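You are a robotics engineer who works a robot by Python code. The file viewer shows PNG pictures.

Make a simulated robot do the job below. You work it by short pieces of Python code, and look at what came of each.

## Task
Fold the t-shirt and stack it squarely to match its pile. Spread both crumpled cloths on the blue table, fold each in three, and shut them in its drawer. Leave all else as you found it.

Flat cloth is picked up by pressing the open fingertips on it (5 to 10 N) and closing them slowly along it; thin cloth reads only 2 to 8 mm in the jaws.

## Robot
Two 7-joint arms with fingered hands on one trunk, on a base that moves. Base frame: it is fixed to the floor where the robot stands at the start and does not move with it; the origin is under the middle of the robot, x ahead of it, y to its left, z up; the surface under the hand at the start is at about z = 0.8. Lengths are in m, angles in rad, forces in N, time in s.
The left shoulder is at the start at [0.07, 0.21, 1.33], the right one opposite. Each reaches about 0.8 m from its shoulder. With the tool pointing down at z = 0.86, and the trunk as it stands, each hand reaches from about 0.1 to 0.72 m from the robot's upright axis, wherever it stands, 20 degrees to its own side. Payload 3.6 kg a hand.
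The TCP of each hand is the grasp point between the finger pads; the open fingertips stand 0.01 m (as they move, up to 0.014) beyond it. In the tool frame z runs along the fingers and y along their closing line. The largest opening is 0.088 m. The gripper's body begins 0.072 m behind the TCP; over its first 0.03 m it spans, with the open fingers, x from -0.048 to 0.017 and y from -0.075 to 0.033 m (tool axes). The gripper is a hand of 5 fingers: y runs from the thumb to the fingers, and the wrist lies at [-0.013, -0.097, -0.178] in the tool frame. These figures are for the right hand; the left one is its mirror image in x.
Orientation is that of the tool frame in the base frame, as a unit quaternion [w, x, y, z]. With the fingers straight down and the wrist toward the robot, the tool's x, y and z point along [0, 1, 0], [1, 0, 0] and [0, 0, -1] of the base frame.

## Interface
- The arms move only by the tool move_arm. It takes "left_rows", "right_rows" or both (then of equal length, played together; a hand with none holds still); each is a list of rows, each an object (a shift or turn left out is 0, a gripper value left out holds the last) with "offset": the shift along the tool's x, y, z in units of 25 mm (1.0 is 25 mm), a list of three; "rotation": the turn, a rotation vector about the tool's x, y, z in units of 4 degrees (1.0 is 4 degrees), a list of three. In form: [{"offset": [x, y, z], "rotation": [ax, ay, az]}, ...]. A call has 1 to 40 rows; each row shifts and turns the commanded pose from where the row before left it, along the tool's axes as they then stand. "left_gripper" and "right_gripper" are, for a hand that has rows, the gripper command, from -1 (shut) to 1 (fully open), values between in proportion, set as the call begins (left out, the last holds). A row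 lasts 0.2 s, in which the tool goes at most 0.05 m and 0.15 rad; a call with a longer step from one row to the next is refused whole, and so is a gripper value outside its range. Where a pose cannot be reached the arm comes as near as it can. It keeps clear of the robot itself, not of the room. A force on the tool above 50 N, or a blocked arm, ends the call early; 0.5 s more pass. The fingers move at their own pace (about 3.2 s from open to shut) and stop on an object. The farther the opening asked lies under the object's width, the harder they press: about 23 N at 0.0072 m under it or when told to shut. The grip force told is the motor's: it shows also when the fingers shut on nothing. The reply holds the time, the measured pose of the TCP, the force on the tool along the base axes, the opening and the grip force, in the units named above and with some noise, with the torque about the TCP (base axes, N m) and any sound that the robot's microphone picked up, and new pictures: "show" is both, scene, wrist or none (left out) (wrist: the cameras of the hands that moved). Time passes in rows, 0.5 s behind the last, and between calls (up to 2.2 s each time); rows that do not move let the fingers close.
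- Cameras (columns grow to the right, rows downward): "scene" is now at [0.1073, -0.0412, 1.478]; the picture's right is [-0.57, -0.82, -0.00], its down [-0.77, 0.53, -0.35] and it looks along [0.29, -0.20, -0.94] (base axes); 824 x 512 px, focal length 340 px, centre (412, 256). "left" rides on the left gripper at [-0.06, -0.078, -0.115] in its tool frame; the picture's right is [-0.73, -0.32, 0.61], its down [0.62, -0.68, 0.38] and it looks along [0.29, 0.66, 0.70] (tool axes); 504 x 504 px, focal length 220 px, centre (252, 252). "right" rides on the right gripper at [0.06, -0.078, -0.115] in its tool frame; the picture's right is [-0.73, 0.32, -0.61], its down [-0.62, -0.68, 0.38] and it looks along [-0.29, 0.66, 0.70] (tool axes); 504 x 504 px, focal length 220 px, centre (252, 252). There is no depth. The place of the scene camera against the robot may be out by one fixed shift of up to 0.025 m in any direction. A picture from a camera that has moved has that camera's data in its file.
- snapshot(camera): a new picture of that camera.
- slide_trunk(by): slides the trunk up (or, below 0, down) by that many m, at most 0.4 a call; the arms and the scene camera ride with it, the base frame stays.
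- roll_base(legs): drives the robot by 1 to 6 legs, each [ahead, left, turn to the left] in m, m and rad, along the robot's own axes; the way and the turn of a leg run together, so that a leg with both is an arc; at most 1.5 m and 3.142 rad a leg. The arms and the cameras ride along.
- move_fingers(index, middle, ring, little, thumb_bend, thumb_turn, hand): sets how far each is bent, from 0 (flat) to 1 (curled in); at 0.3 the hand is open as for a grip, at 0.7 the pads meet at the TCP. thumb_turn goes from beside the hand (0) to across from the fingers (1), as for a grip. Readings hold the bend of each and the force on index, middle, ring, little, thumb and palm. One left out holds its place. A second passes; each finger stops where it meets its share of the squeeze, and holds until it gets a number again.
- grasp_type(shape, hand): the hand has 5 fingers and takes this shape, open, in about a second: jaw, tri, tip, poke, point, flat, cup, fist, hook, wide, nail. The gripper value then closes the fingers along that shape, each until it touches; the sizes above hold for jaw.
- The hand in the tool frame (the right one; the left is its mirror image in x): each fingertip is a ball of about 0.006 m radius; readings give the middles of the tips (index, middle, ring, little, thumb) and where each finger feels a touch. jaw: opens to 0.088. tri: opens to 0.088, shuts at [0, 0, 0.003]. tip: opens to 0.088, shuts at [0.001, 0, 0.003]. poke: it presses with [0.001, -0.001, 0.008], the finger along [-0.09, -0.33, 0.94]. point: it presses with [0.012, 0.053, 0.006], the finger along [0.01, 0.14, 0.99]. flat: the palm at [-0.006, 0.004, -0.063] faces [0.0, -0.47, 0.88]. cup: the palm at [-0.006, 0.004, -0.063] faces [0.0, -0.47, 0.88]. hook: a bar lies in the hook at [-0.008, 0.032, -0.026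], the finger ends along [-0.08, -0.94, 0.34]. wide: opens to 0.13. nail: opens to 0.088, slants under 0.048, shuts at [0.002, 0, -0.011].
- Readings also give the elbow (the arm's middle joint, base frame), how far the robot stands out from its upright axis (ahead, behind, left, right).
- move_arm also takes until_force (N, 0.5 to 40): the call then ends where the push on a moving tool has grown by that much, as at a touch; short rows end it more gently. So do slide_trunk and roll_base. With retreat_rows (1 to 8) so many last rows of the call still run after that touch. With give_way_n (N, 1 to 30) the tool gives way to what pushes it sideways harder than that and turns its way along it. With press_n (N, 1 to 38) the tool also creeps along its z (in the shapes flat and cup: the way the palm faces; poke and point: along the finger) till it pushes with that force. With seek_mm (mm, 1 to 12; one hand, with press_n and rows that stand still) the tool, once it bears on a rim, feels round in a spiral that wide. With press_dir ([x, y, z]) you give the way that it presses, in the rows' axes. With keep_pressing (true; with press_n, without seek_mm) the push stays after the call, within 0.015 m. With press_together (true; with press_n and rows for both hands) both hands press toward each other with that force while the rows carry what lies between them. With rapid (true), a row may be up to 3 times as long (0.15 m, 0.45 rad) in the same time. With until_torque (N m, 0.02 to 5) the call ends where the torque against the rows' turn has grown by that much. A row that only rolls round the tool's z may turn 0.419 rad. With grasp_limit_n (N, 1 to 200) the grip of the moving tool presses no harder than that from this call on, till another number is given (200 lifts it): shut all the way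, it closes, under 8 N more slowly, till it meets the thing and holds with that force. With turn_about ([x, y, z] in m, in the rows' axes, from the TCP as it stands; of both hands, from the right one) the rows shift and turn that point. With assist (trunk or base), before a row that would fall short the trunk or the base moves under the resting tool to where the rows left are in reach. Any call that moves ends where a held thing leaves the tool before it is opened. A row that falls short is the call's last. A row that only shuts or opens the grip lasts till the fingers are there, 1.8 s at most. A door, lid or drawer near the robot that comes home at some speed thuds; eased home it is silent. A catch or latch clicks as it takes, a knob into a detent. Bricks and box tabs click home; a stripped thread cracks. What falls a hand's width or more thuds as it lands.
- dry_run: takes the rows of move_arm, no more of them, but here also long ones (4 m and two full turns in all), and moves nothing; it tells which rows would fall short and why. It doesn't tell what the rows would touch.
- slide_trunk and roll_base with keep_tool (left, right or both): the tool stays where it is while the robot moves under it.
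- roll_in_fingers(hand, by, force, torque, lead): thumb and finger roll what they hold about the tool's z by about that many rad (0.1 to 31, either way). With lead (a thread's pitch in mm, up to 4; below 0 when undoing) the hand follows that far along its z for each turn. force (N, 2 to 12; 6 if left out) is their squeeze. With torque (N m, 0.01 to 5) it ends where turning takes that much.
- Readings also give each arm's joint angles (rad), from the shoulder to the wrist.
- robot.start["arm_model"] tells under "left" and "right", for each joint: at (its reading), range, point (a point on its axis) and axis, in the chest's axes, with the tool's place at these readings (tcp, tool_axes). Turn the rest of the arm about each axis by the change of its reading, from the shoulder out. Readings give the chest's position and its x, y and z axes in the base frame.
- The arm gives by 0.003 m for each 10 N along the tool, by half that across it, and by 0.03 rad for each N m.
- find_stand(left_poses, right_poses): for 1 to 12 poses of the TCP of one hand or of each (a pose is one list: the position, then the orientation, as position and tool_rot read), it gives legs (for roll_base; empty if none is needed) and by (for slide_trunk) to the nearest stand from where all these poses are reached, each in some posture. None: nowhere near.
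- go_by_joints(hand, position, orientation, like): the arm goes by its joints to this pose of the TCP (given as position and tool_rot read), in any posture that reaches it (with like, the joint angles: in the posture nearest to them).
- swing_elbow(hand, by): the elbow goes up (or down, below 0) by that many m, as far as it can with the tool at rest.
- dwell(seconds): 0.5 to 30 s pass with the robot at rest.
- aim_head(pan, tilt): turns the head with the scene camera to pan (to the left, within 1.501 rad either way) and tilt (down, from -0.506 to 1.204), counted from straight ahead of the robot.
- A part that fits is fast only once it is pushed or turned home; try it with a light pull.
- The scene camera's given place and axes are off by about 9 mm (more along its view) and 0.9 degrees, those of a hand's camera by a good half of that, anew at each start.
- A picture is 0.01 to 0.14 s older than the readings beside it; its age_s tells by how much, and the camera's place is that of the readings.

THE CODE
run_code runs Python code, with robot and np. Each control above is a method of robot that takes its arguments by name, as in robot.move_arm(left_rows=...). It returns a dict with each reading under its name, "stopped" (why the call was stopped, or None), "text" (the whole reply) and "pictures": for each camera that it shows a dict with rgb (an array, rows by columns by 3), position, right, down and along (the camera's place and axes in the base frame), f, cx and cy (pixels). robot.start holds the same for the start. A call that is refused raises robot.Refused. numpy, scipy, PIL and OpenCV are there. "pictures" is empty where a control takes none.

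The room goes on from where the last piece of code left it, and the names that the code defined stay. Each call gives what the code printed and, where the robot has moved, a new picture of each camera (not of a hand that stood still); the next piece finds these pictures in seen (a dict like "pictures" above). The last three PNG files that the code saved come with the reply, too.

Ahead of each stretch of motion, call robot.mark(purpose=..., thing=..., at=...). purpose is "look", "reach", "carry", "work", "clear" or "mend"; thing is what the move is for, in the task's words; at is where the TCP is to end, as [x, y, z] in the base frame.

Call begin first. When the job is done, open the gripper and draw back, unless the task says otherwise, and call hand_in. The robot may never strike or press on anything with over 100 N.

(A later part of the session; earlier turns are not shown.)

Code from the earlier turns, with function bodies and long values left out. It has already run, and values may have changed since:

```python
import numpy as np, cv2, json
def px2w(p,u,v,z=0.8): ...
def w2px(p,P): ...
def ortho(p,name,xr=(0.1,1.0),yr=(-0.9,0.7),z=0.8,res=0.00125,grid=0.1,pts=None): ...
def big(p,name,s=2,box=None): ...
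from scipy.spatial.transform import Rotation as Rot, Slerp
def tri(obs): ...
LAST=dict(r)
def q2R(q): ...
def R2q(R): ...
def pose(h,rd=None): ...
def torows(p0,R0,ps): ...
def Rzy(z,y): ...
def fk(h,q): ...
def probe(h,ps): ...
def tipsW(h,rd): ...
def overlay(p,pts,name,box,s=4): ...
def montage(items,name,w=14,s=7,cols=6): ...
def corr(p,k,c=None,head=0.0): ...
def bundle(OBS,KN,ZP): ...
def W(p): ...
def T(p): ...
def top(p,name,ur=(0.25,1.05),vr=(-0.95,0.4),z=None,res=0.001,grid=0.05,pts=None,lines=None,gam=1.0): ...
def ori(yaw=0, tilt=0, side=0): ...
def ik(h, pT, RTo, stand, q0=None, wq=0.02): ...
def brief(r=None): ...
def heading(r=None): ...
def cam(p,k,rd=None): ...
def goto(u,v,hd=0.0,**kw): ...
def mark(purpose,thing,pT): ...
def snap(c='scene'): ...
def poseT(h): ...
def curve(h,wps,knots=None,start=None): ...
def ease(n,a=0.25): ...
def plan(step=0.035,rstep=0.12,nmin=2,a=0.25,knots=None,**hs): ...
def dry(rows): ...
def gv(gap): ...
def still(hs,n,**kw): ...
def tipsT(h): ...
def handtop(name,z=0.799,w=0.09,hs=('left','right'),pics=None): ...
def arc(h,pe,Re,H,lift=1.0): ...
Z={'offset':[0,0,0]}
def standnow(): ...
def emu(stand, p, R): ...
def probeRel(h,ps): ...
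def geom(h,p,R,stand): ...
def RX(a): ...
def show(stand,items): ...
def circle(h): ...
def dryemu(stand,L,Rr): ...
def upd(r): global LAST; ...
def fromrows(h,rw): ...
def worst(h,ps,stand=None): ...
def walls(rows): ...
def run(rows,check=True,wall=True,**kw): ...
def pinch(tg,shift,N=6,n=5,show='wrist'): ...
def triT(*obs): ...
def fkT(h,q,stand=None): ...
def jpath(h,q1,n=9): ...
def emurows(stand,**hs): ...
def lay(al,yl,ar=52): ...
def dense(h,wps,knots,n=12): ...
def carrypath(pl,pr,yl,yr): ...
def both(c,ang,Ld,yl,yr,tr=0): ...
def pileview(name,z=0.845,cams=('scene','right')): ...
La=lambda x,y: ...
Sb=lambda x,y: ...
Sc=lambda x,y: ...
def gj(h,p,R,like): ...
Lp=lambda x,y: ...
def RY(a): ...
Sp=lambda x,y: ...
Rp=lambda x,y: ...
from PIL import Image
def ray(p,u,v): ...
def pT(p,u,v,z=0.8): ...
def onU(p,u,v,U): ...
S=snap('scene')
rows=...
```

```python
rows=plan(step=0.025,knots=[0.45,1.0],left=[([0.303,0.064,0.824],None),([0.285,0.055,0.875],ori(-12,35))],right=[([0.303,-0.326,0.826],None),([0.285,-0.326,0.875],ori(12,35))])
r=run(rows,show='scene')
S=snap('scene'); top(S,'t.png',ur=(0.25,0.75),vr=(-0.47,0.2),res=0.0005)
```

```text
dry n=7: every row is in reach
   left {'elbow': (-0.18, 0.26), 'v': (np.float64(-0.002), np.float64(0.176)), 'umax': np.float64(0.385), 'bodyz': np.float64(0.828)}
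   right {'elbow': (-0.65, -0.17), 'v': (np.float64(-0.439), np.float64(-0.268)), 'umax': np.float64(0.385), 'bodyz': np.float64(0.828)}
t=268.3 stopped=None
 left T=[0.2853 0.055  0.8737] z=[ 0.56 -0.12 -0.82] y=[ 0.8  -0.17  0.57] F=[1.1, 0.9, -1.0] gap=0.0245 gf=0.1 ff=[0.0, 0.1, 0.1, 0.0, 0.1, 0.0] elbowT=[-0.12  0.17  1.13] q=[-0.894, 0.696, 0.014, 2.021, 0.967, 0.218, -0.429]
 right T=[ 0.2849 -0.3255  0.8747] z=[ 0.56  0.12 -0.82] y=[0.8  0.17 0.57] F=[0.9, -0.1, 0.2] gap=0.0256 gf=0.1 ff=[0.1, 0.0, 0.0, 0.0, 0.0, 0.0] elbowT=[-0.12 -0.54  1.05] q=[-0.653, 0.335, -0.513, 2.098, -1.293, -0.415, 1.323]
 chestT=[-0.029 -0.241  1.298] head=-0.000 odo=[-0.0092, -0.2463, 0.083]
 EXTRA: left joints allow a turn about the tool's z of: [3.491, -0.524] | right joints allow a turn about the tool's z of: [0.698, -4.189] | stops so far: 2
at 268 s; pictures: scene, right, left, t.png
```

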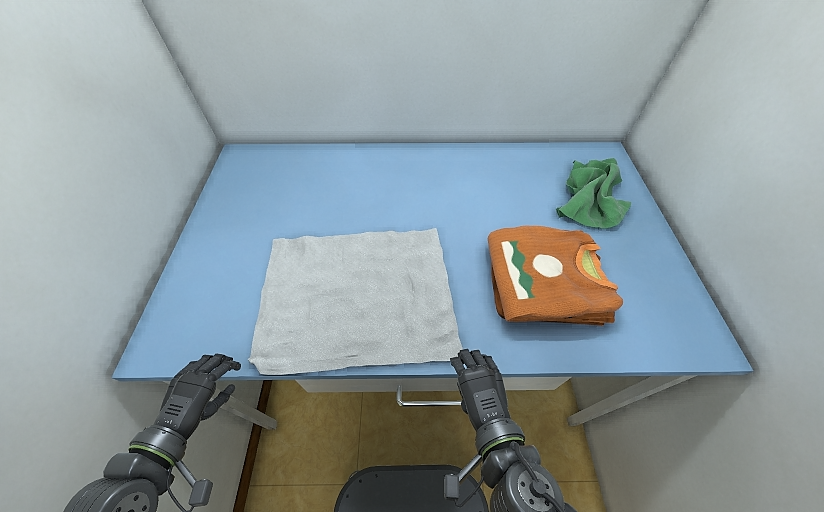

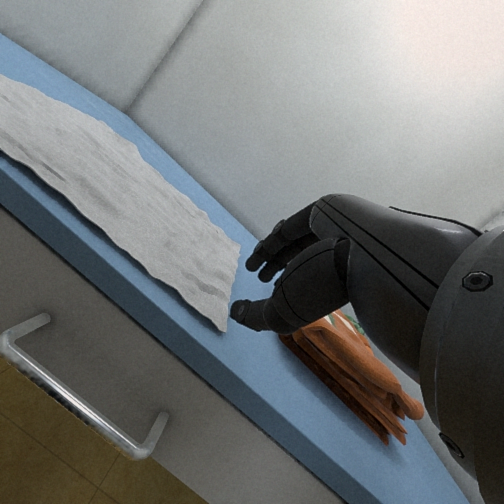

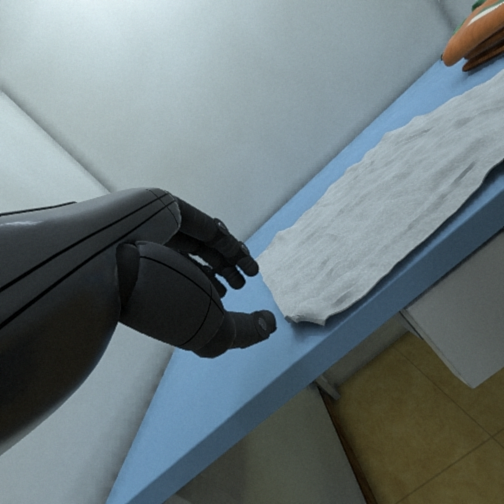

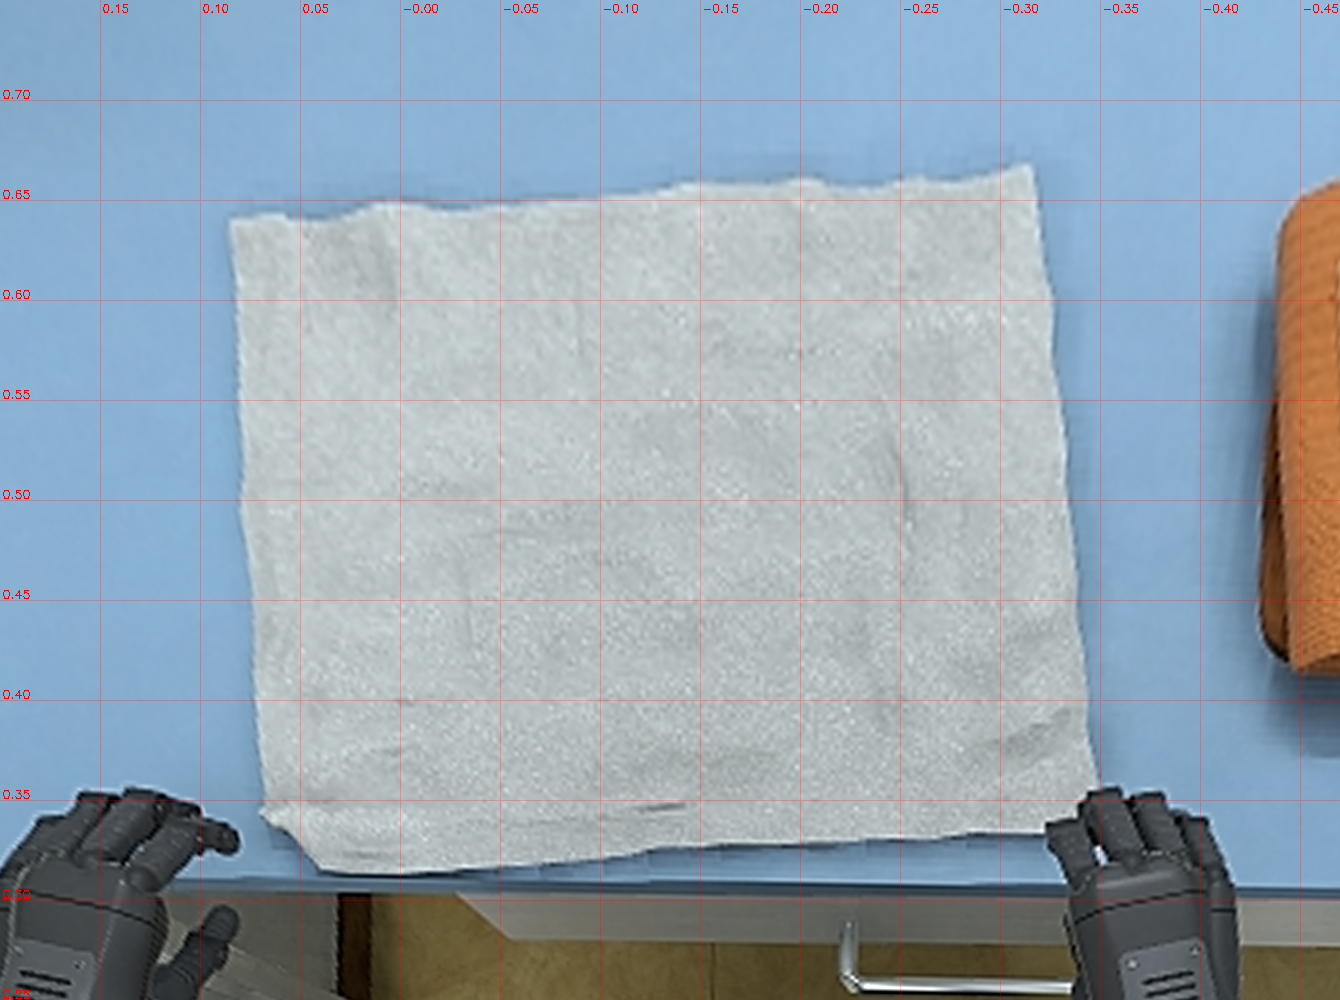

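```python
SGflat=S
import itertools
def relw(h,p,R,stand):
    sg=1 if h=='left' else -1
    Rb=Rot.from_euler('z',stand[2]);o=np.array([stand[0],stand[1],stand[3]])
    Wp=np.array(p)+R.apply([0.013*sg,-0.097,-0.178])
    w=Rb.inv().apply(Wp-o); return w[0],0.21-sg*w[1],w[2]   # ahead of axis, across from own shoulder, height
def feas(h,ps,stand):
    m=[];ev=[]
    for p,R in ps:
        d,n,e=geom(h,p,R,stand)
        if n is None: return -1,None
        ah,ac,hz=relw(h,p,R,stand)
        m.append(min((0.595-d)/0.03,(n-2)/6,(0.37-ac)/0.04,(ah-0.16-0.3*max(0,ac-0.1))/0.04,(d-0.33)/0.04))
        ev+=list(e)
    return min(m),(min(ev),max(ev))
def foldposes(p0,p1,yaw,sgn,tl):
    R0=ori(yaw,0); 
    Rr=lambda a:Rot.from_euler('x',a,degrees=True)*R0
    p0=np.array(p0);p1=np.array(p1)
    return [(p0,R0),((p0+p1)/2+[0,0,0.07],Rr(sgn*tl/2)),(p1,Rr(sgn*tl))]
# check sign: moving toward -v, tips trail toward +v
print((Rot.from_euler('x',35,degrees=True)*ori(0,0)).apply([0,0,1]))
def search(far0,far1,near0,near1,sgn,tl=35,top=8,us=(-0.05,0,0.05,0.1,0.15),vs=np.arange(-0.36,-0.04,0.04),hds=(-30,-15,0,15,30),zs=(1.18,1.24,1.3)):
    out=[]
    for asg in 'XY':
        hf,hn=('right','left') if asg=='X' else ('left','right')
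        sf=1 if hf=='right' else -1
        for u,v,hd,z in itertools.product(us,vs,hds,zs):
            st=(u,v,np.radians(hd),z)
            def best(h,a,b,yaws):
                bb=(-9,None,None)
                for y in yaws:
                    m,e=feas(h,foldposes(a,b,y,sgn,tl),st)
                    if e is None: continue
                    m=min(m,(0.30-e[1])/0.03,(e[0]+0.87)/0.03)
                    if m>bb[0]: bb=(round(float(m),2),y,e)
                return bb
            f=best(hf,far0,far1,[sf*45,sf*60])
            if f[0]<-0.5: continue
            n=best(hn,near0,near1,[-sf*45,-sf*65,-sf*85])
            out.append((min(f[0],n[0]),asg,(u,round(float(v),2),hd,z),f,n))
    out.sort(key=lambda x:-x[0])
    for a in 'XY':
        for o in [o for o in out if o[1]==a][:top]: print(o)
import time;t0=time.time()
search([0.63,0.075,0.81],[0.645,-0.185,0.83],[0.34,0.055,0.81],[0.345,-0.21,0.83],1)
print(time.time()-t0)
```

```text
[ 0.          0.57357644 -0.81915204]
(0.33, 'X', (0.05, -0.24, 30, 1.24), (0.45, 45, (-0.55, -0.11)), (0.33, -85, (-0.31, 0.25)))
(0.29, 'X', (0.05, -0.28, 30, 1.18), (0.29, 45, (-0.58, -0.14)), (0.63, -85, (-0.35, 0.23)))
(0.17, 'X', (0.05, -0.24, 30, 1.18), (1.23, 45, (-0.57, -0.1)), (0.17, -85, (-0.32, 0.26)))
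(0.0, 'X', (0, -0.24, 30, 1.18), (0.13, 45, (-0.54, -0.12)), (0.0, -65, (-0.31, 0.25)))
(-0.0, 'X', (0.1, -0.28, 30, 1.24), (0.47, 45, (-0.58, -0.13)), (-0.0, -85, (-0.36, 0.23)))
(-0.21, 'X', (0.1, -0.24, 30, 1.24), (1.43, 45, (-0.57, -0.09)), (-0.21, -85, (-0.32, 0.26)))
(-0.21, 'X', (0.1, -0.24, 30, 1.3), (0.43, 45, (-0.54, -0.11)), (-0.21, -85, (-0.31, 0.25)))
(-0.34, 'X', (0.15, -0.28, 30, 1.3), (0.31, 45, (-0.58, -0.13)), (-0.34, -85, (-0.36, 0.22)))
(0.41, 'Y', (0.1, -0.16, 0, 1.3), (0.79, -45, (-0.18, 0.25)), (0.41, 85, (-0.6, -0.07)))
(0.31, 'Y', (0.05, -0.16, 0, 1.24), (0.38, -45, (-0.16, 0.24)), (0.31, 85, (-0.61, -0.07)))
(0.23, 'Y', (0.05, -0.12, -15, 1.24), (0.67, -60, (-0.17, 0.28)), (0.23, 85, (-0.57, -0.04)))
(0.23, 'Y', (0.05, -0.12, -15, 1.3), (0.59, -45, (-0.17, 0.26)), (0.23, 85, (-0.55, -0.06)))
(0.07, 'Y', (0, -0.2, 0, 1.18), (0.2, -45, (-0.16, 0.19)), (0.07, 85, (-0.63, -0.11)))
(0.07, 'Y', (0.05, -0.2, 0, 1.24), (0.97, -45, (-0.2, 0.21)), (0.07, 85, (-0.63, -0.1)))
(0.07, 'Y', (0.05, -0.2, 0, 1.3), (0.1, -45, (-0.17, 0.18)), (0.07, 85, (-0.6, -0.11)))
(0.07, 'Y', (0.1, -0.2, 0, 1.3), (1.39, -45, (-0.22, 0.22)), (0.07, 85, (-0.61, -0.11)))
0.8347423076629639
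at 268 s; pictures: none, as the robot has not moved
```

```python
search([0.655,-0.305,0.81],[0.635,-0.045,0.83],[0.355,-0.34,0.81],[0.335,-0.07,0.83],-1,top=5)
def seq(p0,p1,yaw,sgn,tl):
    ps=foldposes(p0,p1,yaw,sgn,tl)
    return [(ps[0][0]+[0,0,0.08],ps[0][1])]+ps
for st in [(0.10,-0.17,0,1.28),(0.07,-0.17,0,1.25),(0.07,-0.15,np.radians(-10),1.27)]:
  for yl,yr in [(-60,80)]:
    L=seq([0.625,0.075,0.81],[0.64,-0.185,0.83],yl,1,35)+seq([0.65,-0.305,0.81],[0.63,-0.045,0.83],yl,-1,35)
    Rr=seq([0.345,0.055,0.81],[0.355,-0.21,0.83],yr,1,35)+seq([0.355,-0.34,0.81],[0.335,-0.07,0.83],yr,-1,35)
    print(st,yl,yr)
    print([ (round(geom('left',p,R,st)[0],3),)+geom('left',p,R,st)[1:] for p,R in L])
    print([ (round(geom('right',p,R,st)[0],3),geom('right',p,R,st)[1],np.round(relw('right',p,R,st),2).tolist()) for p,R in Rr])
    dryemu(st,L,Rr)
```

```text
(0.61, 'X', (0.05, -0.28, 30, 1.18), (0.61, 45, (-0.61, -0.14)), (0.95, -85, (-0.34, 0.21)))
(0.54, 'X', (0.1, -0.28, 30, 1.24), (0.92, 45, (-0.62, -0.13)), (0.54, -85, (-0.35, 0.2)))
(0.2, 'X', (0.1, -0.2, 15, 1.3), (0.2, 45, (-0.56, -0.11)), (0.36, -85, (-0.27, 0.26)))
(0.09, 'X', (0.1, -0.32, 30, 1.18), (0.56, 45, (-0.64, -0.16)), (0.09, -85, (-0.39, 0.19)))
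(0.08, 'X', (0.05, -0.24, 30, 1.18), (1.33, 60, (-0.59, -0.11)), (0.08, -85, (-0.31, 0.24)))
(0.17, 'Y', (0.05, -0.12, -15, 1.24), (0.71, -45, (-0.17, 0.25)), (0.17, 85, (-0.61, -0.04)))
(0.0, 'Y', (0, -0.12, -15, 1.18), (0.18, -45, (-0.16, 0.24)), (0.0, 85, (-0.61, -0.04)))
(-0.02, 'Y', (0.05, -0.08, -15, 1.24), (-0.0, -45, (-0.14, 0.27)), (-0.02, 85, (-0.58, 0.0)))
(-0.17, 'Y', (0.1, -0.2, 0, 1.3), (0.52, -45, (-0.19, 0.17)), (-0.17, 85, (-0.66, -0.1)))
(-0.19, 'Y', (0.1, -0.08, -15, 1.3), (0.17, -45, (-0.15, 0.27)), (-0.19, 85, (-0.58, 0.0)))
(0.1, -0.17, 0, 1.28) -60 80
[(np.float64(0.486), 31, (-0.07, 0.28)), (np.float64(0.526), 53, (-0.04, 0.25)), (np.float64(0.472), 22, (-0.18, 0.19)), (np.float64(0.562), 27, (-0.18, 0.0)), (np.float64(0.554), 26, (-0.19, 0.01)), (np.float64(0.589), 17, (-0.14, -0.04)), (np.float64(0.505), 43, (-0.16, 0.16)), (np.float64(0.561), 42, (-0.02, 0.19))]
[(np.float64(0.434), 20, [0.24, 0.34, -0.21]), (np.float64(0.478), 19, [0.24, 0.34, -0.29]), (np.float64(0.343), 36, [0.25, 0.16, -0.25]), (np.float64(0.404), 36, [0.25, -0.01, -0.36]), (np.float64(0.285), 21, [0.25, -0.06, -0.21]), (np.float64(0.349), 40, [0.25, -0.06, -0.29]), (np.float64(0.29), 15, [0.24, 0.14, -0.19]), (np.float64(0.445), 5, [0.23, 0.33, -0.25])]
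dry n=8: every row is in reach
(0.07, -0.17, 0, 1.25) -60 80
[(np.float64(0.5), 26, (-0.06, 0.27)), (np.float64(0.535), 52, (-0.03, 0.24)), (np.float64(0.488), 19, (-0.17, 0.18)), (np.float64(0.573), 24, (-0.17, -0.01)), (np.float64(0.568), 25, (-0.18, -0.0)), (np.float64(0.598), 0, (-0.12, -0.07)), (np.float64(0.518), 37, (-0.15, 0.15)), (np.float64(0.566), 42, (-0.01, 0.19))]
[(np.float64(0.433), 19, [0.27, 0.34, -0.18]), (np.float64(0.472), 20, [0.27, 0.34, -0.26]), (np.float64(0.34), 32, [0.28, 0.16, -0.22]), (np.float64(0.393), 36, [0.28, -0.01, -0.33]), (np.float64(0.285), 16, [0.28, -0.06, -0.18]), (np.float64(0.342), 38, [0.28, -0.06, -0.26]), (np.float64(0.291), 12, [0.27, 0.14, -0.16]), (np.float64(0.441), 6, [0.26, 0.33, -0.22])]
dry n=8: every row is in reach
(0.07, -0.15, np.float64(-0.17453292519943295), 1.27) -60 80
[(np.float64(0.476), 26, (-0.07, 0.28)), (np.float64(0.515), 51, (-0.04, 0.26)), (np.float64(0.464), 20, (-0.18, 0.2)), (np.float64(0.556), 35, (-0.19, 0.01)), (np.float64(0.548), 36, (-0.2, 0.02)), (np.float64(0.582), 35, (-0.15, -0.02)), (np.float64(0.496), 41, (-0.16, 0.17)), (np.float64(0.55), 41, (-0.03, 0.21))]
[(np.float64(0.452), 14, [0.25, 0.36, -0.2]), (np.float64(0.493), 13, [0.25, 0.36, -0.28]), (np.float64(0.372), 33, [0.28, 0.18, -0.24]), (np.float64(0.431), 35, [0.32, 0.02, -0.35]), (np.float64(0.328), 17, [0.33, -0.02, -0.2]), (np.float64(0.383), 36, [0.33, -0.02, -0.28]), (np.float64(0.325), 14, [0.28, 0.16, -0.18]), (np.float64(0.461), 3, [0.24, 0.36, -0.24])]
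dry n=8: every row is in reach
at 268 s; pictures: scene
```

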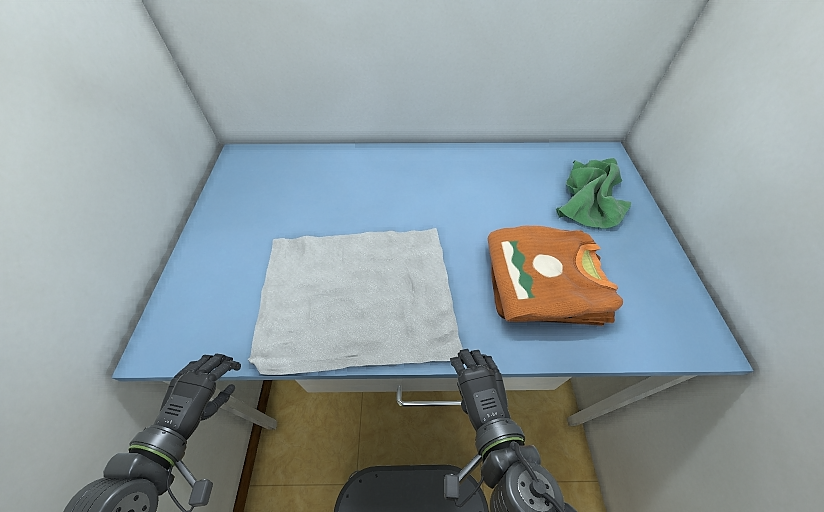

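```python
mark('reach','grey cloth',[0.612,0.0715,0.812])
goto(0.112,-0.18,0.0); brief()
RL=ori(-60,0); RR=ori(82,0)
pl,_=poseT('left'); pr,_=poseT('right')
rows=plan(step=0.035,rstep=0.13,knots=[0.55,1.0],
  left=[([0.575,0.075,0.885],ori(-40,10)),([0.612,0.0715,0.845],RL)],
  right=[([0.385,-0.085,0.885],ori(55,12)),([0.342,0.056,0.845],RR)])
dry(rows); walls(rows)
```

```text
t=270.1 stopped=None
 left T=[0.4264 0.1202 0.8736] z=[ 0.56 -0.12 -0.82] y=[ 0.8  -0.17  0.58] F=[1.0, 1.2, -0.9] gap=0.0245 gf=0.1 ff=[0.1, 0.0, 0.0, 0.0, 0.1, 0.0] elbowT=[0.02 0.23 1.13] q=[-0.895, 0.7, 0.014, 2.021, 0.965, 0.222, -0.428]
 right T=[ 0.4258 -0.2612  0.8741] z=[ 0.56  0.11 -0.82] y=[0.8  0.17 0.57] F=[1.3, 0.0, 0.6] gap=0.0256 gf=0.0 ff=[0.0, 0.0, 0.0, 0.0, 0.0, 0.0] elbowT=[ 0.02 -0.47  1.05] q=[-0.653, 0.335, -0.513, 2.098, -1.297, -0.414, 1.326]
 chestT=[ 0.112 -0.175  1.298] head=-0.001 odo=[0.1237, -0.1684, 0.077]
 EXTRA: stops so far: 2
dry n=16: every row is in reach
   left {'elbow': (-0.11, 0.33), 'v': (np.float64(0.01), np.float64(0.231)), 'umax': np.float64(0.684), 'bodyz': np.float64(0.899)}
   right {'elbow': (-0.58, -0.08), 'v': (np.float64(-0.368), np.float64(0.118)), 'umax': np.float64(0.484), 'bodyz': np.float64(0.9)}
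at 270 s; pictures: scene, right, left
```

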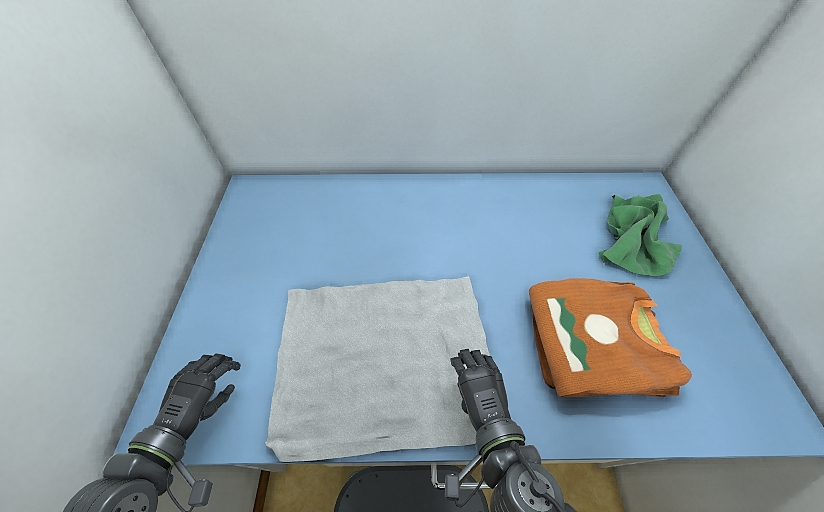

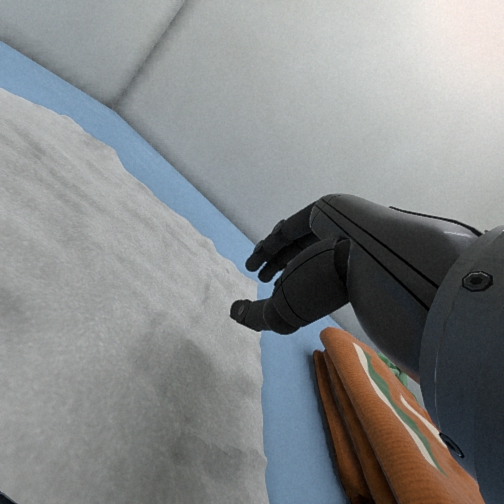

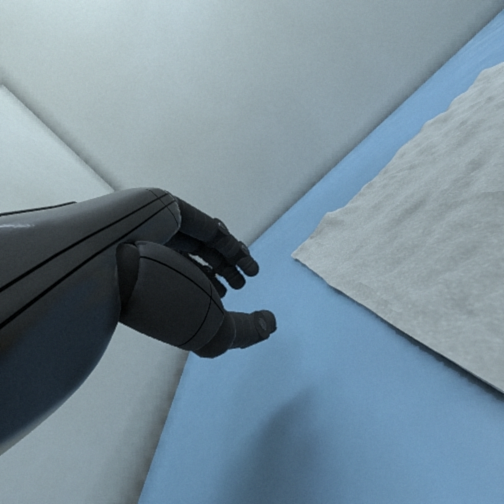

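```python
def predict(rows,stand=None,q=None,pr=True):
    stand=stand or standnow(); out={}
    for k,rw in rows.items():
        h=k[:-5]; q0=np.array(LAST[h+'_joint angles']); E=[]
        for p,R in fromrows(h,rw):
            q0,e1,e2,el=ik(h,p,R,stand,q0=q0,wq=0.05); E.append(el)
        E=np.array(E); out[h]=(E,q0)
        if pr: print(h,'elbow v',E[:,1].min(),E[:,1].max(),'z',E[:,2].min(),E[:,2].max(),'end',E[-1],q0)
    return out
rows=plan(step=0.035,rstep=0.13,knots=[0.5,1.0],
  left=[([0.565,0.045,0.885],ori(-25,12)),([0.612,0.0715,0.845],RL)],
  right=[([0.395,-0.105,0.885],ori(50,14)),([0.342,0.056,0.845],RR)])
dry(rows); walls(rows); o=predict(rows); print(o['left'][0])
S=snap('scene'); top(S,'t.png',ur=(0.25,0.75),vr=(-0.47,0.2),res=0.0005)
```

```text
dry n=15: every row is in reach
   left {'elbow': (-0.15, 0.33), 'v': (np.float64(-0.006), np.float64(0.227)), 'umax': np.float64(0.684), 'bodyz': np.float64(0.899)}
   right {'elbow': (-0.58, -0.08), 'v': (np.float64(-0.368), np.float64(0.118)), 'umax': np.float64(0.486), 'bodyz': np.float64(0.9)}
left elbow v 0.15 0.22 z 1.02 1.12 end [0.28 0.19 1.05] [ 0.29  0.55 -0.29  1.4   1.12 -1.18 -1.01]
right elbow v -0.52 -0.33 z 1.0 1.05 end [ 0.3  -0.33  1.02] [ 0.38 -0.08 -1.43  1.55  0.35 -1.03  0.03]
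[[0.02 0.22 1.12]
 [0.02 0.2  1.1 ]
 [0.03 0.18 1.07]
 [0.05 0.16 1.05]
 [0.09 0.15 1.03]
 [0.12 0.15 1.02]
 [0.15 0.16 1.02]
 [0.18 0.17 1.02]
 [0.2  0.18 1.02]
 [0.22 0.18 1.03]
 [0.24 0.19 1.04]
 [0.26 0.19 1.04]
 [0.27 0.19 1.05]
 [0.28 0.19 1.05]
 [0.28 0.19 1.05]]
at 270 s; pictures: scene, t.png
```

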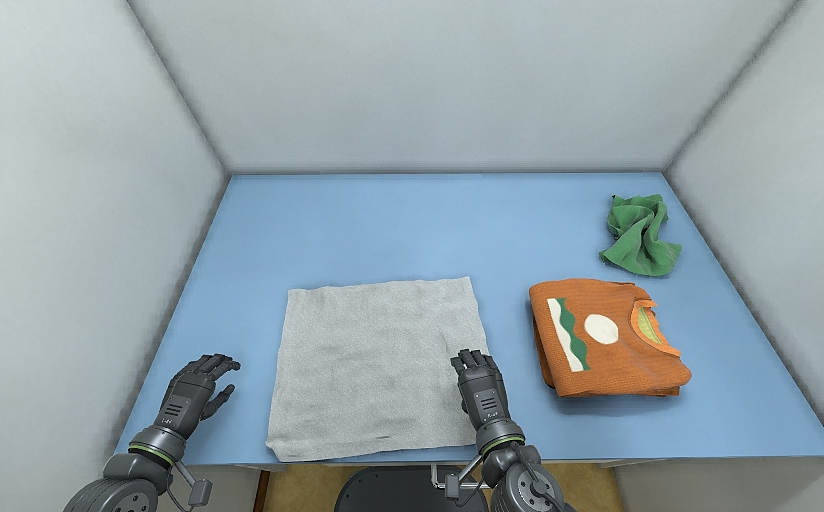

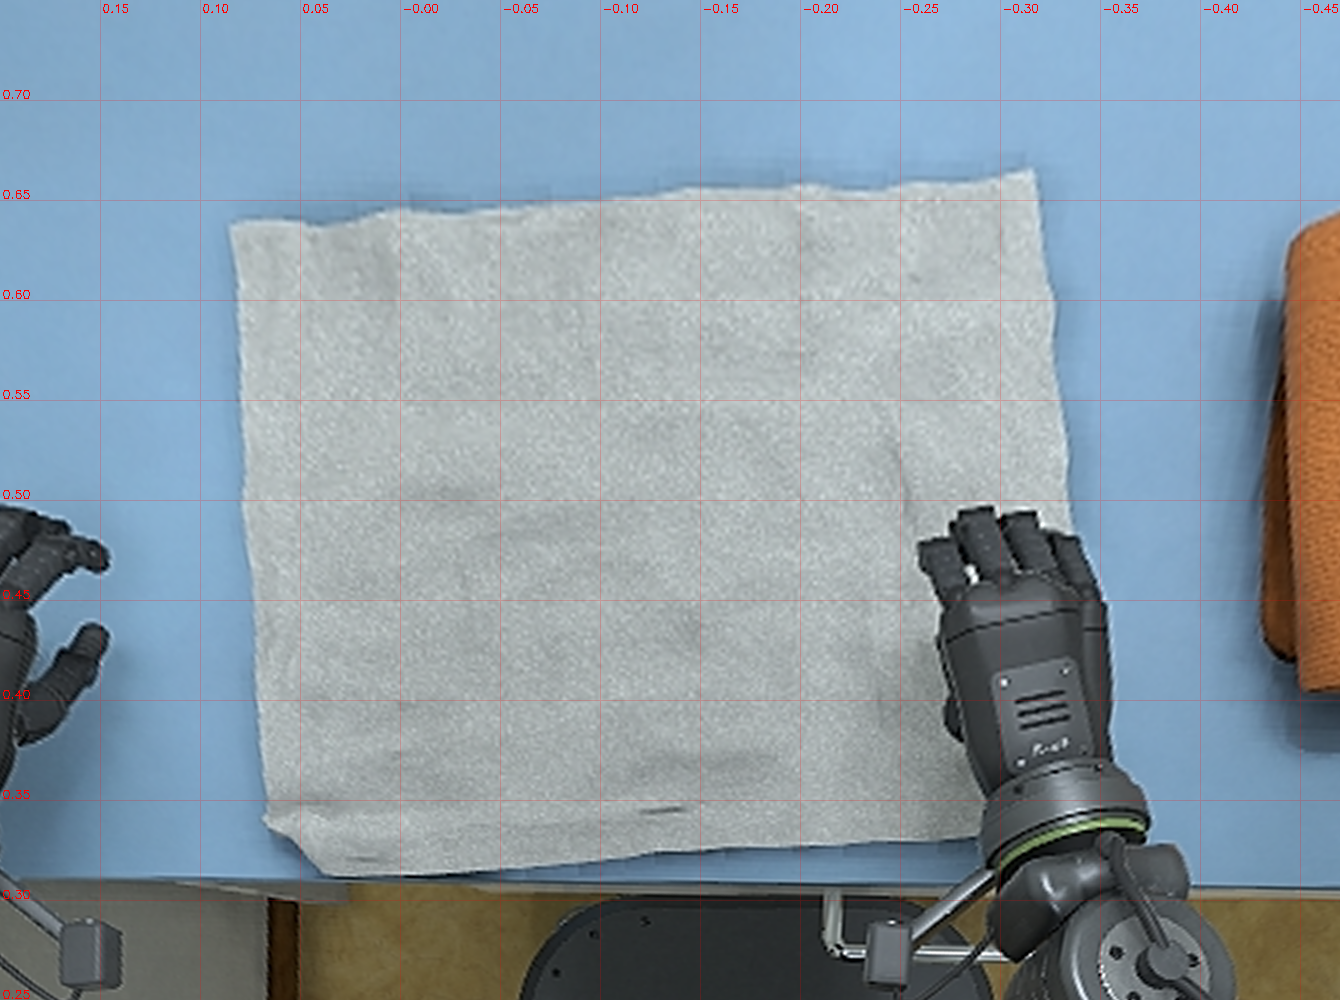

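```python
r=run(rows,wall=False,show='wrist')
handtop('h.png',z=0.802,w=0.07,pics=r['pictures'])
```

```text
dry n=15: every row is in reach
   left {'elbow': (-0.15, 0.33), 'v': (np.float64(-0.006), np.float64(0.227)), 'umax': np.float64(0.684), 'bodyz': np.float64(0.899)}
   right {'elbow': (-0.58, -0.08), 'v': (np.float64(-0.368), np.float64(0.118)), 'umax': np.float64(0.486), 'bodyz': np.float64(0.9)}
t=273.7 stopped=None
 left T=[0.6122 0.0711 0.8454] z=[ 0.  0. -1.] y=[ 0.5  -0.87 -0.  ] F=[-0.5, 0.6, -0.5] gap=0.0245 gf=0.0 ff=[0.0, 0.0, 0.1, 0.0, 0.0, 0.0] elbowT=[0.28 0.19 1.05] q=[0.283, 0.552, -0.284, 1.407, 1.126, -1.176, -1.009]
 right T=[0.3422 0.0559 0.8448] z=[ 0.  0. -1.] y=[0.14 0.99 0.  ] F=[0.8, 0.7, 1.3] gap=0.0256 gf=0.0 ff=[0.0, 0.0, 0.0, 0.0, 0.0, 0.0] elbowT=[ 0.31 -0.34  1.03] q=[0.449, -0.077, -1.501, 1.552, 0.365, -1.007, 0.119]
 chestT=[ 0.113 -0.175  1.298] head=-0.001 odo=[0.1237, -0.1684, 0.077]
 EXTRA: left joints allow a turn about the tool's z of: [1.222, -1.222] | right joints allow a turn about the tool's z of: [0.349, -0.873] | stops so far: 2
at 274 s; pictures: scene, right, left, h.png
```

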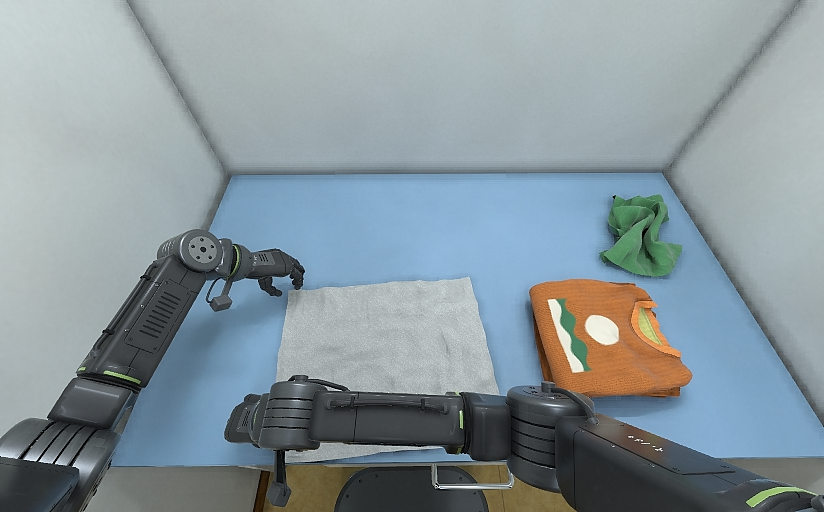

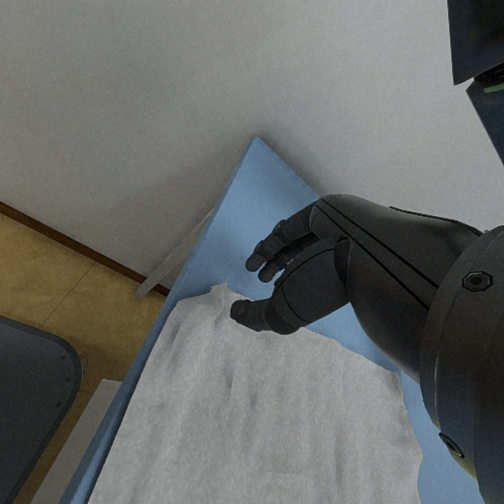

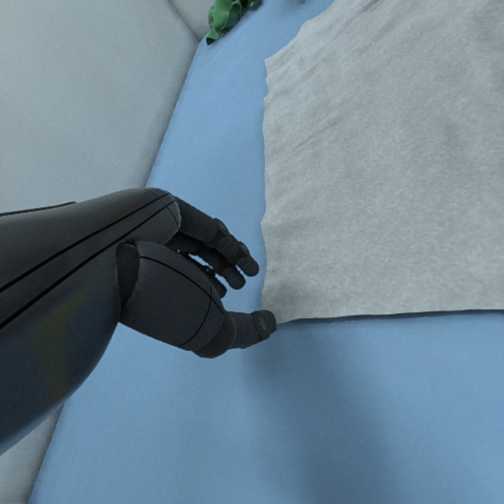

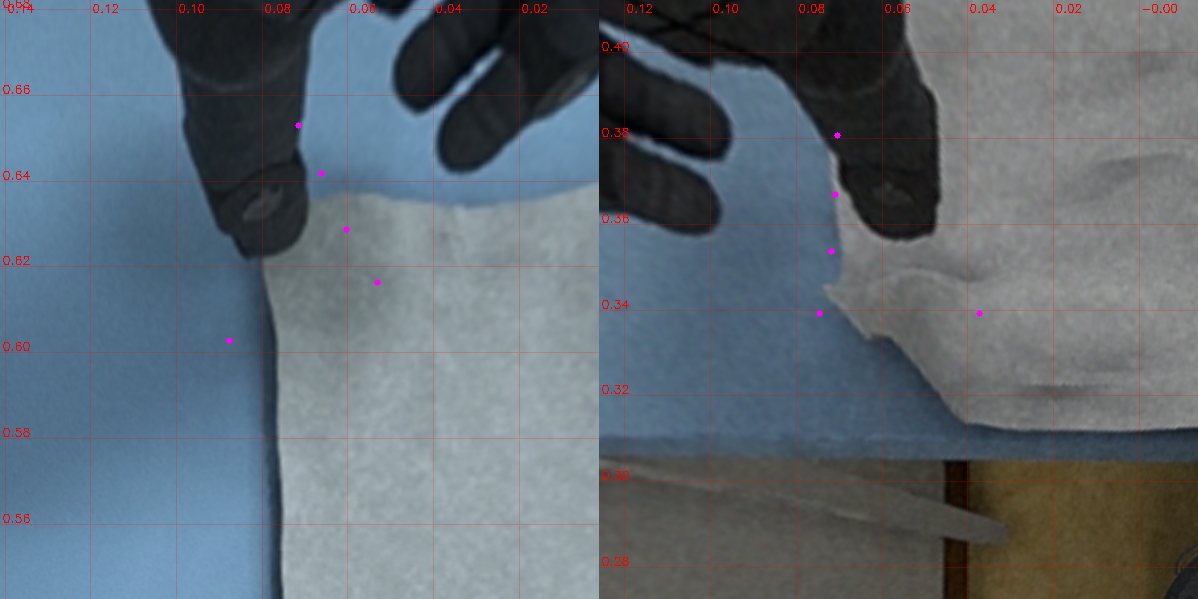

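```python
def grab(tg,shift,N=6,lim=9,n=4,show='wrist',Rs={}):
    rows=plan(step=0.015,nmin=3,**{h:[(p,Rs.get(h))] for h,p in tg.items()})
    run(rows,wall=False)
    hs=list(tg)
    run({h+'_rows':[Z]*3 for h in hs},check=False,wall=False,press_n=N)
    return run({h+'_rows':[{'offset':[0,shift[h]/n/0.025,0]}]*n+[Z]*3 for h in hs},check=False,wall=False,press_n=N,grasp_limit_n=lim,show=show,**{h+'_gripper':-1 for h in hs})
r=grab({'left':[0.611,0.0685,0.812],'right':[0.342,0.057,0.812]},{'left':0.011,'right':-0.011})
Image.fromarray(np.hstack([r['pictures']['left']['rgb'][200:400,170:370],r['pictures']['right']['rgb'][200:400,134:334]])).resize((1600,800),Image.BICUBIC).save('h.png')
```

```text
dry n=3: every row is in reach
   left {'elbow': (-0.06, 0.26), 'v': (np.float64(0.007), np.float64(0.22)), 'umax': np.float64(0.683), 'bodyz': np.float64(0.892)}
   right {'elbow': (-0.33, -0.08), 'v': (np.float64(-0.102), np.float64(0.119)), 'umax': np.float64(0.401), 'bodyz': np.float64(0.892)}
t=275.7 stopped=None
 left T=[0.6099 0.0682 0.8126] z=[-0.  0. -1.] y=[ 0.5  -0.87 -0.  ] F=[-0.5, 0.6, -0.3] gap=0.0245 gf=0.0 ff=[0.0, 0.1, 0.0, 0.0, 0.0, 0.1] elbowT=[0.28 0.18 1.04] q=[0.281, 0.513, -0.302, 1.306, 1.126, -1.115, -1.087]
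 right T=[0.3412 0.0568 0.8123] z=[ 0.  0. -1.] y=[0.14 0.99 0.  ] F=[1.0, 0.3, 1.0] gap=0.0256 gf=0.0 ff=[0.0, 0.0, 0.1, 0.1, 0.0, 0.1] elbowT=[ 0.31 -0.33  1.02] q=[0.419, -0.087, -1.515, 1.442, 0.353, -0.906, 0.094]
 chestT=[ 0.113 -0.175  1.298] head=-0.001 odo=[0.1237, -0.1684, 0.077]
 EXTRA: left joints allow a turn about the tool's z of: [1.047, -1.222] | right joints allow a turn about the tool's z of: [0.349, -0.873] | stops so far: 2
   left {'elbow': (-0.05, 0.25), 'v': (np.float64(0.006), np.float64(0.218)), 'umax': np.float64(0.681), 'bodyz': np.float64(0.893)}
   right {'elbow': (-0.33, -0.08), 'v': (np.float64(-0.101), np.float64(0.119)), 'umax': np.float64(0.399), 'bodyz': np.float64(0.892)}
t=276.6 stopped=None
 left T=[0.6108 0.0677 0.8103] z=[ 0.  0. -1.] y=[ 0.5  -0.87  0.  ] F=[-0.1, 0.4, 6.4] gap=0.0248 gf=0.0 ff=[0.0, 0.0, 0.1, 0.0, 1.0, 0.0] elbowT=[0.29 0.17 1.04] q=[0.286, 0.508, -0.302, 1.286, 1.131, -1.108, -1.101]
 right T=[0.3405 0.0572 0.8104] z=[ 0.  0. -1.] y=[0.14 0.99 0.  ] F=[1.0, 0.6, 3.1] gap=0.0256 gf=0.1 ff=[0.0, 0.0, 0.0, 0.1, 0.1, 0.0] elbowT=[ 0.3  -0.33  1.02] q=[0.417, -0.091, -1.517, 1.429, 0.353, -0.899, 0.091]
 chestT=[ 0.112 -0.176  1.298] head=-0.001 odo=[0.1237, -0.1684, 0.077]
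 EXTRA: left joints allow a turn about the tool's z of: [1.047, -1.222] | right joints allow a turn about the tool's z of: [0.175, -0.698] | stops so far: 2
   left {'elbow': (-0.06, 0.25), 'v': (np.float64(-0.004), np.float64(0.216)), 'umax': np.float64(0.688), 'bodyz': np.float64(0.89)}
   right {'elbow': (-0.34, -0.08), 'v': (np.float64(-0.112), np.float64(0.117)), 'umax': np.float64(0.398), 'bodyz': np.float64(0.89)}
t=278.7 stopped=None
 left T=[0.6152 0.0585 0.8106] z=[ 0.  0. -1.] y=[ 0.5  -0.87 -0.  ] F=[-1.3, 0.5, 3.6] gap=0.0000 gf=9.0 ff=[0.1, 0.0, 0.1, 0.0, 0.0, 0.0] elbowT=[0.29 0.17 1.04] q=[0.304, 0.49, -0.316, 1.279, 1.11, -1.108, -1.082]
 right T=[0.3394 0.0476 0.8113] z=[ 0.01  0.01 -1.  ] y=[0.14 0.99 0.01] F=[0.1, 1.7, 6.5] gap=0.0000 gf=9.1 ff=[0.1, 4.3, 0.0, 0.0, 0.0, 0.0] elbowT=[ 0.31 -0.34  1.02] q=[0.414, -0.056, -1.515, 1.475, 0.347, -0.906, 0.094]
 chestT=[ 0.112 -0.176  1.298] head=-0.001 odo=[0.1237, -0.1684, 0.077]
 EXTRA: left joints allow a turn about the tool's z of: [1.047, -1.222] | right joints allow a turn about the tool's z of: [0.524, -0.873] | stops so far: 2
at 279 s; pictures: scene, right, left, h.png
```

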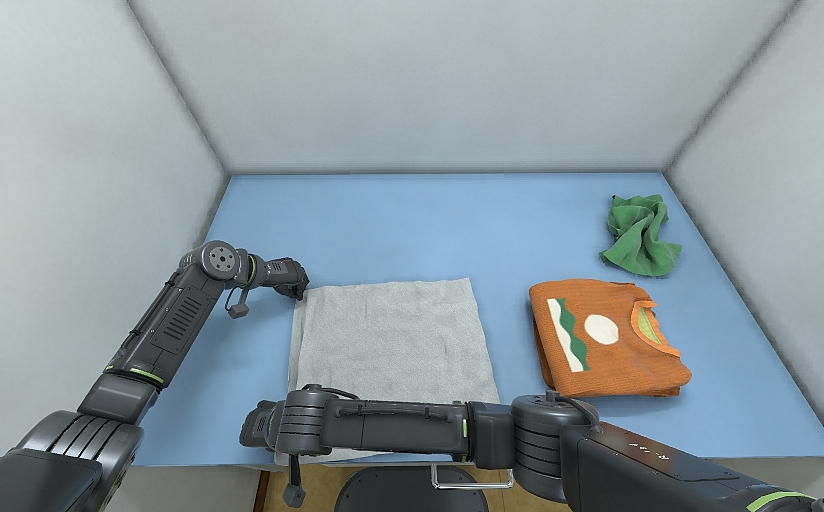

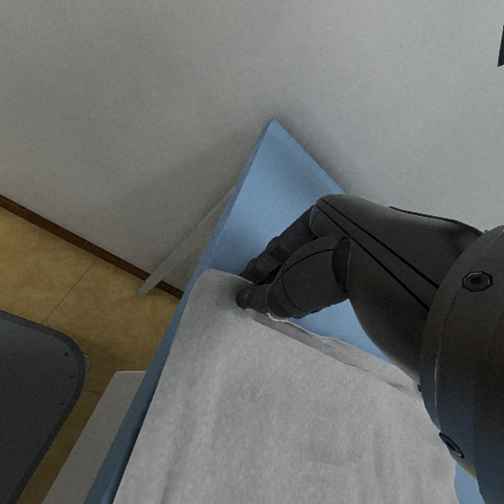

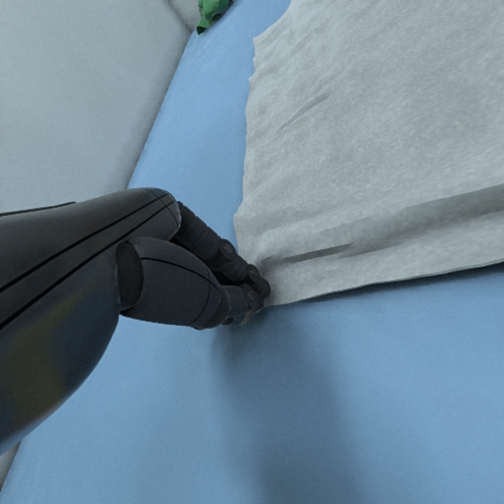

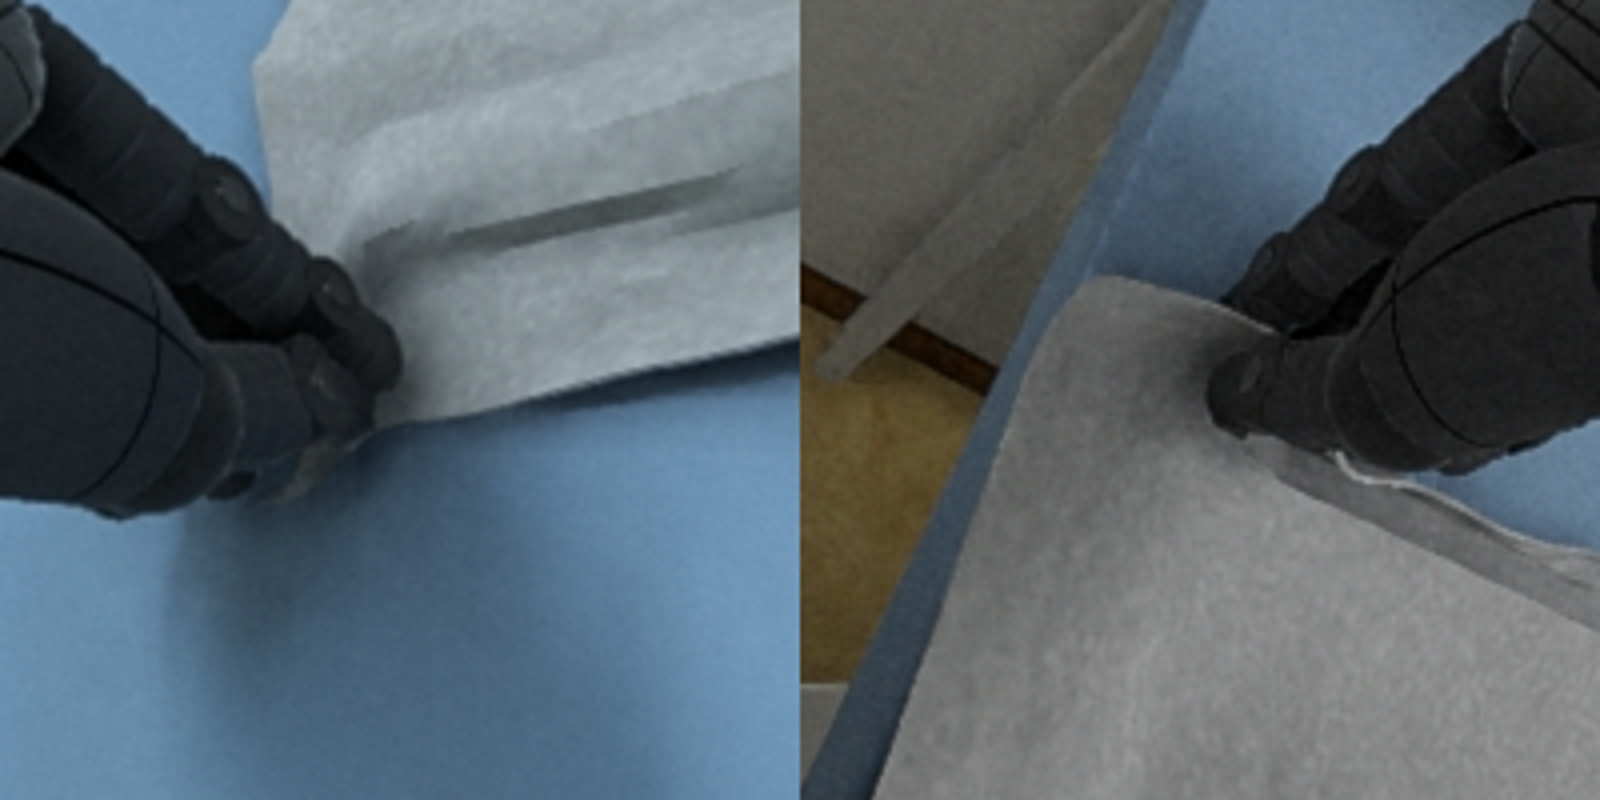

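```python
mark('work','grey cloth',[0.634,-0.148,0.83])
rows=plan(step=0.02,nmin=3,left=[([0.618,0.040,0.855],RX(6)*RL)],right=[([0.342,0.027,0.855],RX(6)*RR)])
r=run(rows,wall=False,show='wrist')
def hands(r,name='h.png'):
    P=r['pictures']; ims=[]
    if 'left' in P: ims.append(P['left']['rgb'][200:400,170:370])
    if 'right' in P: ims.append(P['right']['rgb'][200:400,134:334])
    im=np.hstack(ims); Image.fromarray(im).resize((im.shape[1]*4,800),Image.BICUBIC).save(name)
hands(r)
```

```text
dry n=3: every row is in reach
   left {'elbow': (-0.1, 0.25), 'v': (np.float64(-0.022), np.float64(0.198)), 'umax': np.float64(0.69), 'bodyz': np.float64(0.906)}
   right {'elbow': (-0.38, -0.08), 'v': (np.float64(-0.149), np.float64(0.104)), 'umax': np.float64(0.401), 'bodyz': np.float64(0.902)}
t=280.0 stopped=None
 left T=[0.6186 0.0406 0.853 ] z=[-0.    0.1  -0.99] y=[ 0.5  -0.86 -0.09] F=[-0.4, 0.7, -0.8] gap=0.0000 gf=3.0 ff=[0.0, 0.0, 0.1, 0.0, 0.1, 0.1] elbowT=[0.29 0.18 1.05] q=[0.325, 0.517, -0.372, 1.484, 0.956, -1.199, -0.848]
 right T=[0.3425 0.0266 0.852 ] z=[-0.    0.09 -1.  ] y=[0.14 0.99 0.09] F=[0.7, 1.2, 0.6] gap=0.0000 gf=9.0 ff=[0.0, 0.0, 0.0, 0.0, 0.1, 0.0] elbowT=[ 0.31 -0.38  1.02] q=[0.424, 0.072, -1.477, 1.705, 0.375, -0.927, 0.103]
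 chestT=[ 0.114 -0.175  1.298] head=-0.001 odo=[0.1237, -0.1684, 0.077]
 EXTRA: left joints allow a turn about the tool's z of: [1.396, -1.396] | right joints allow a turn about the tool's z of: [0.873, -1.571] | stops so far: 2
at 280 s; pictures: scene, right, left, h.png
```

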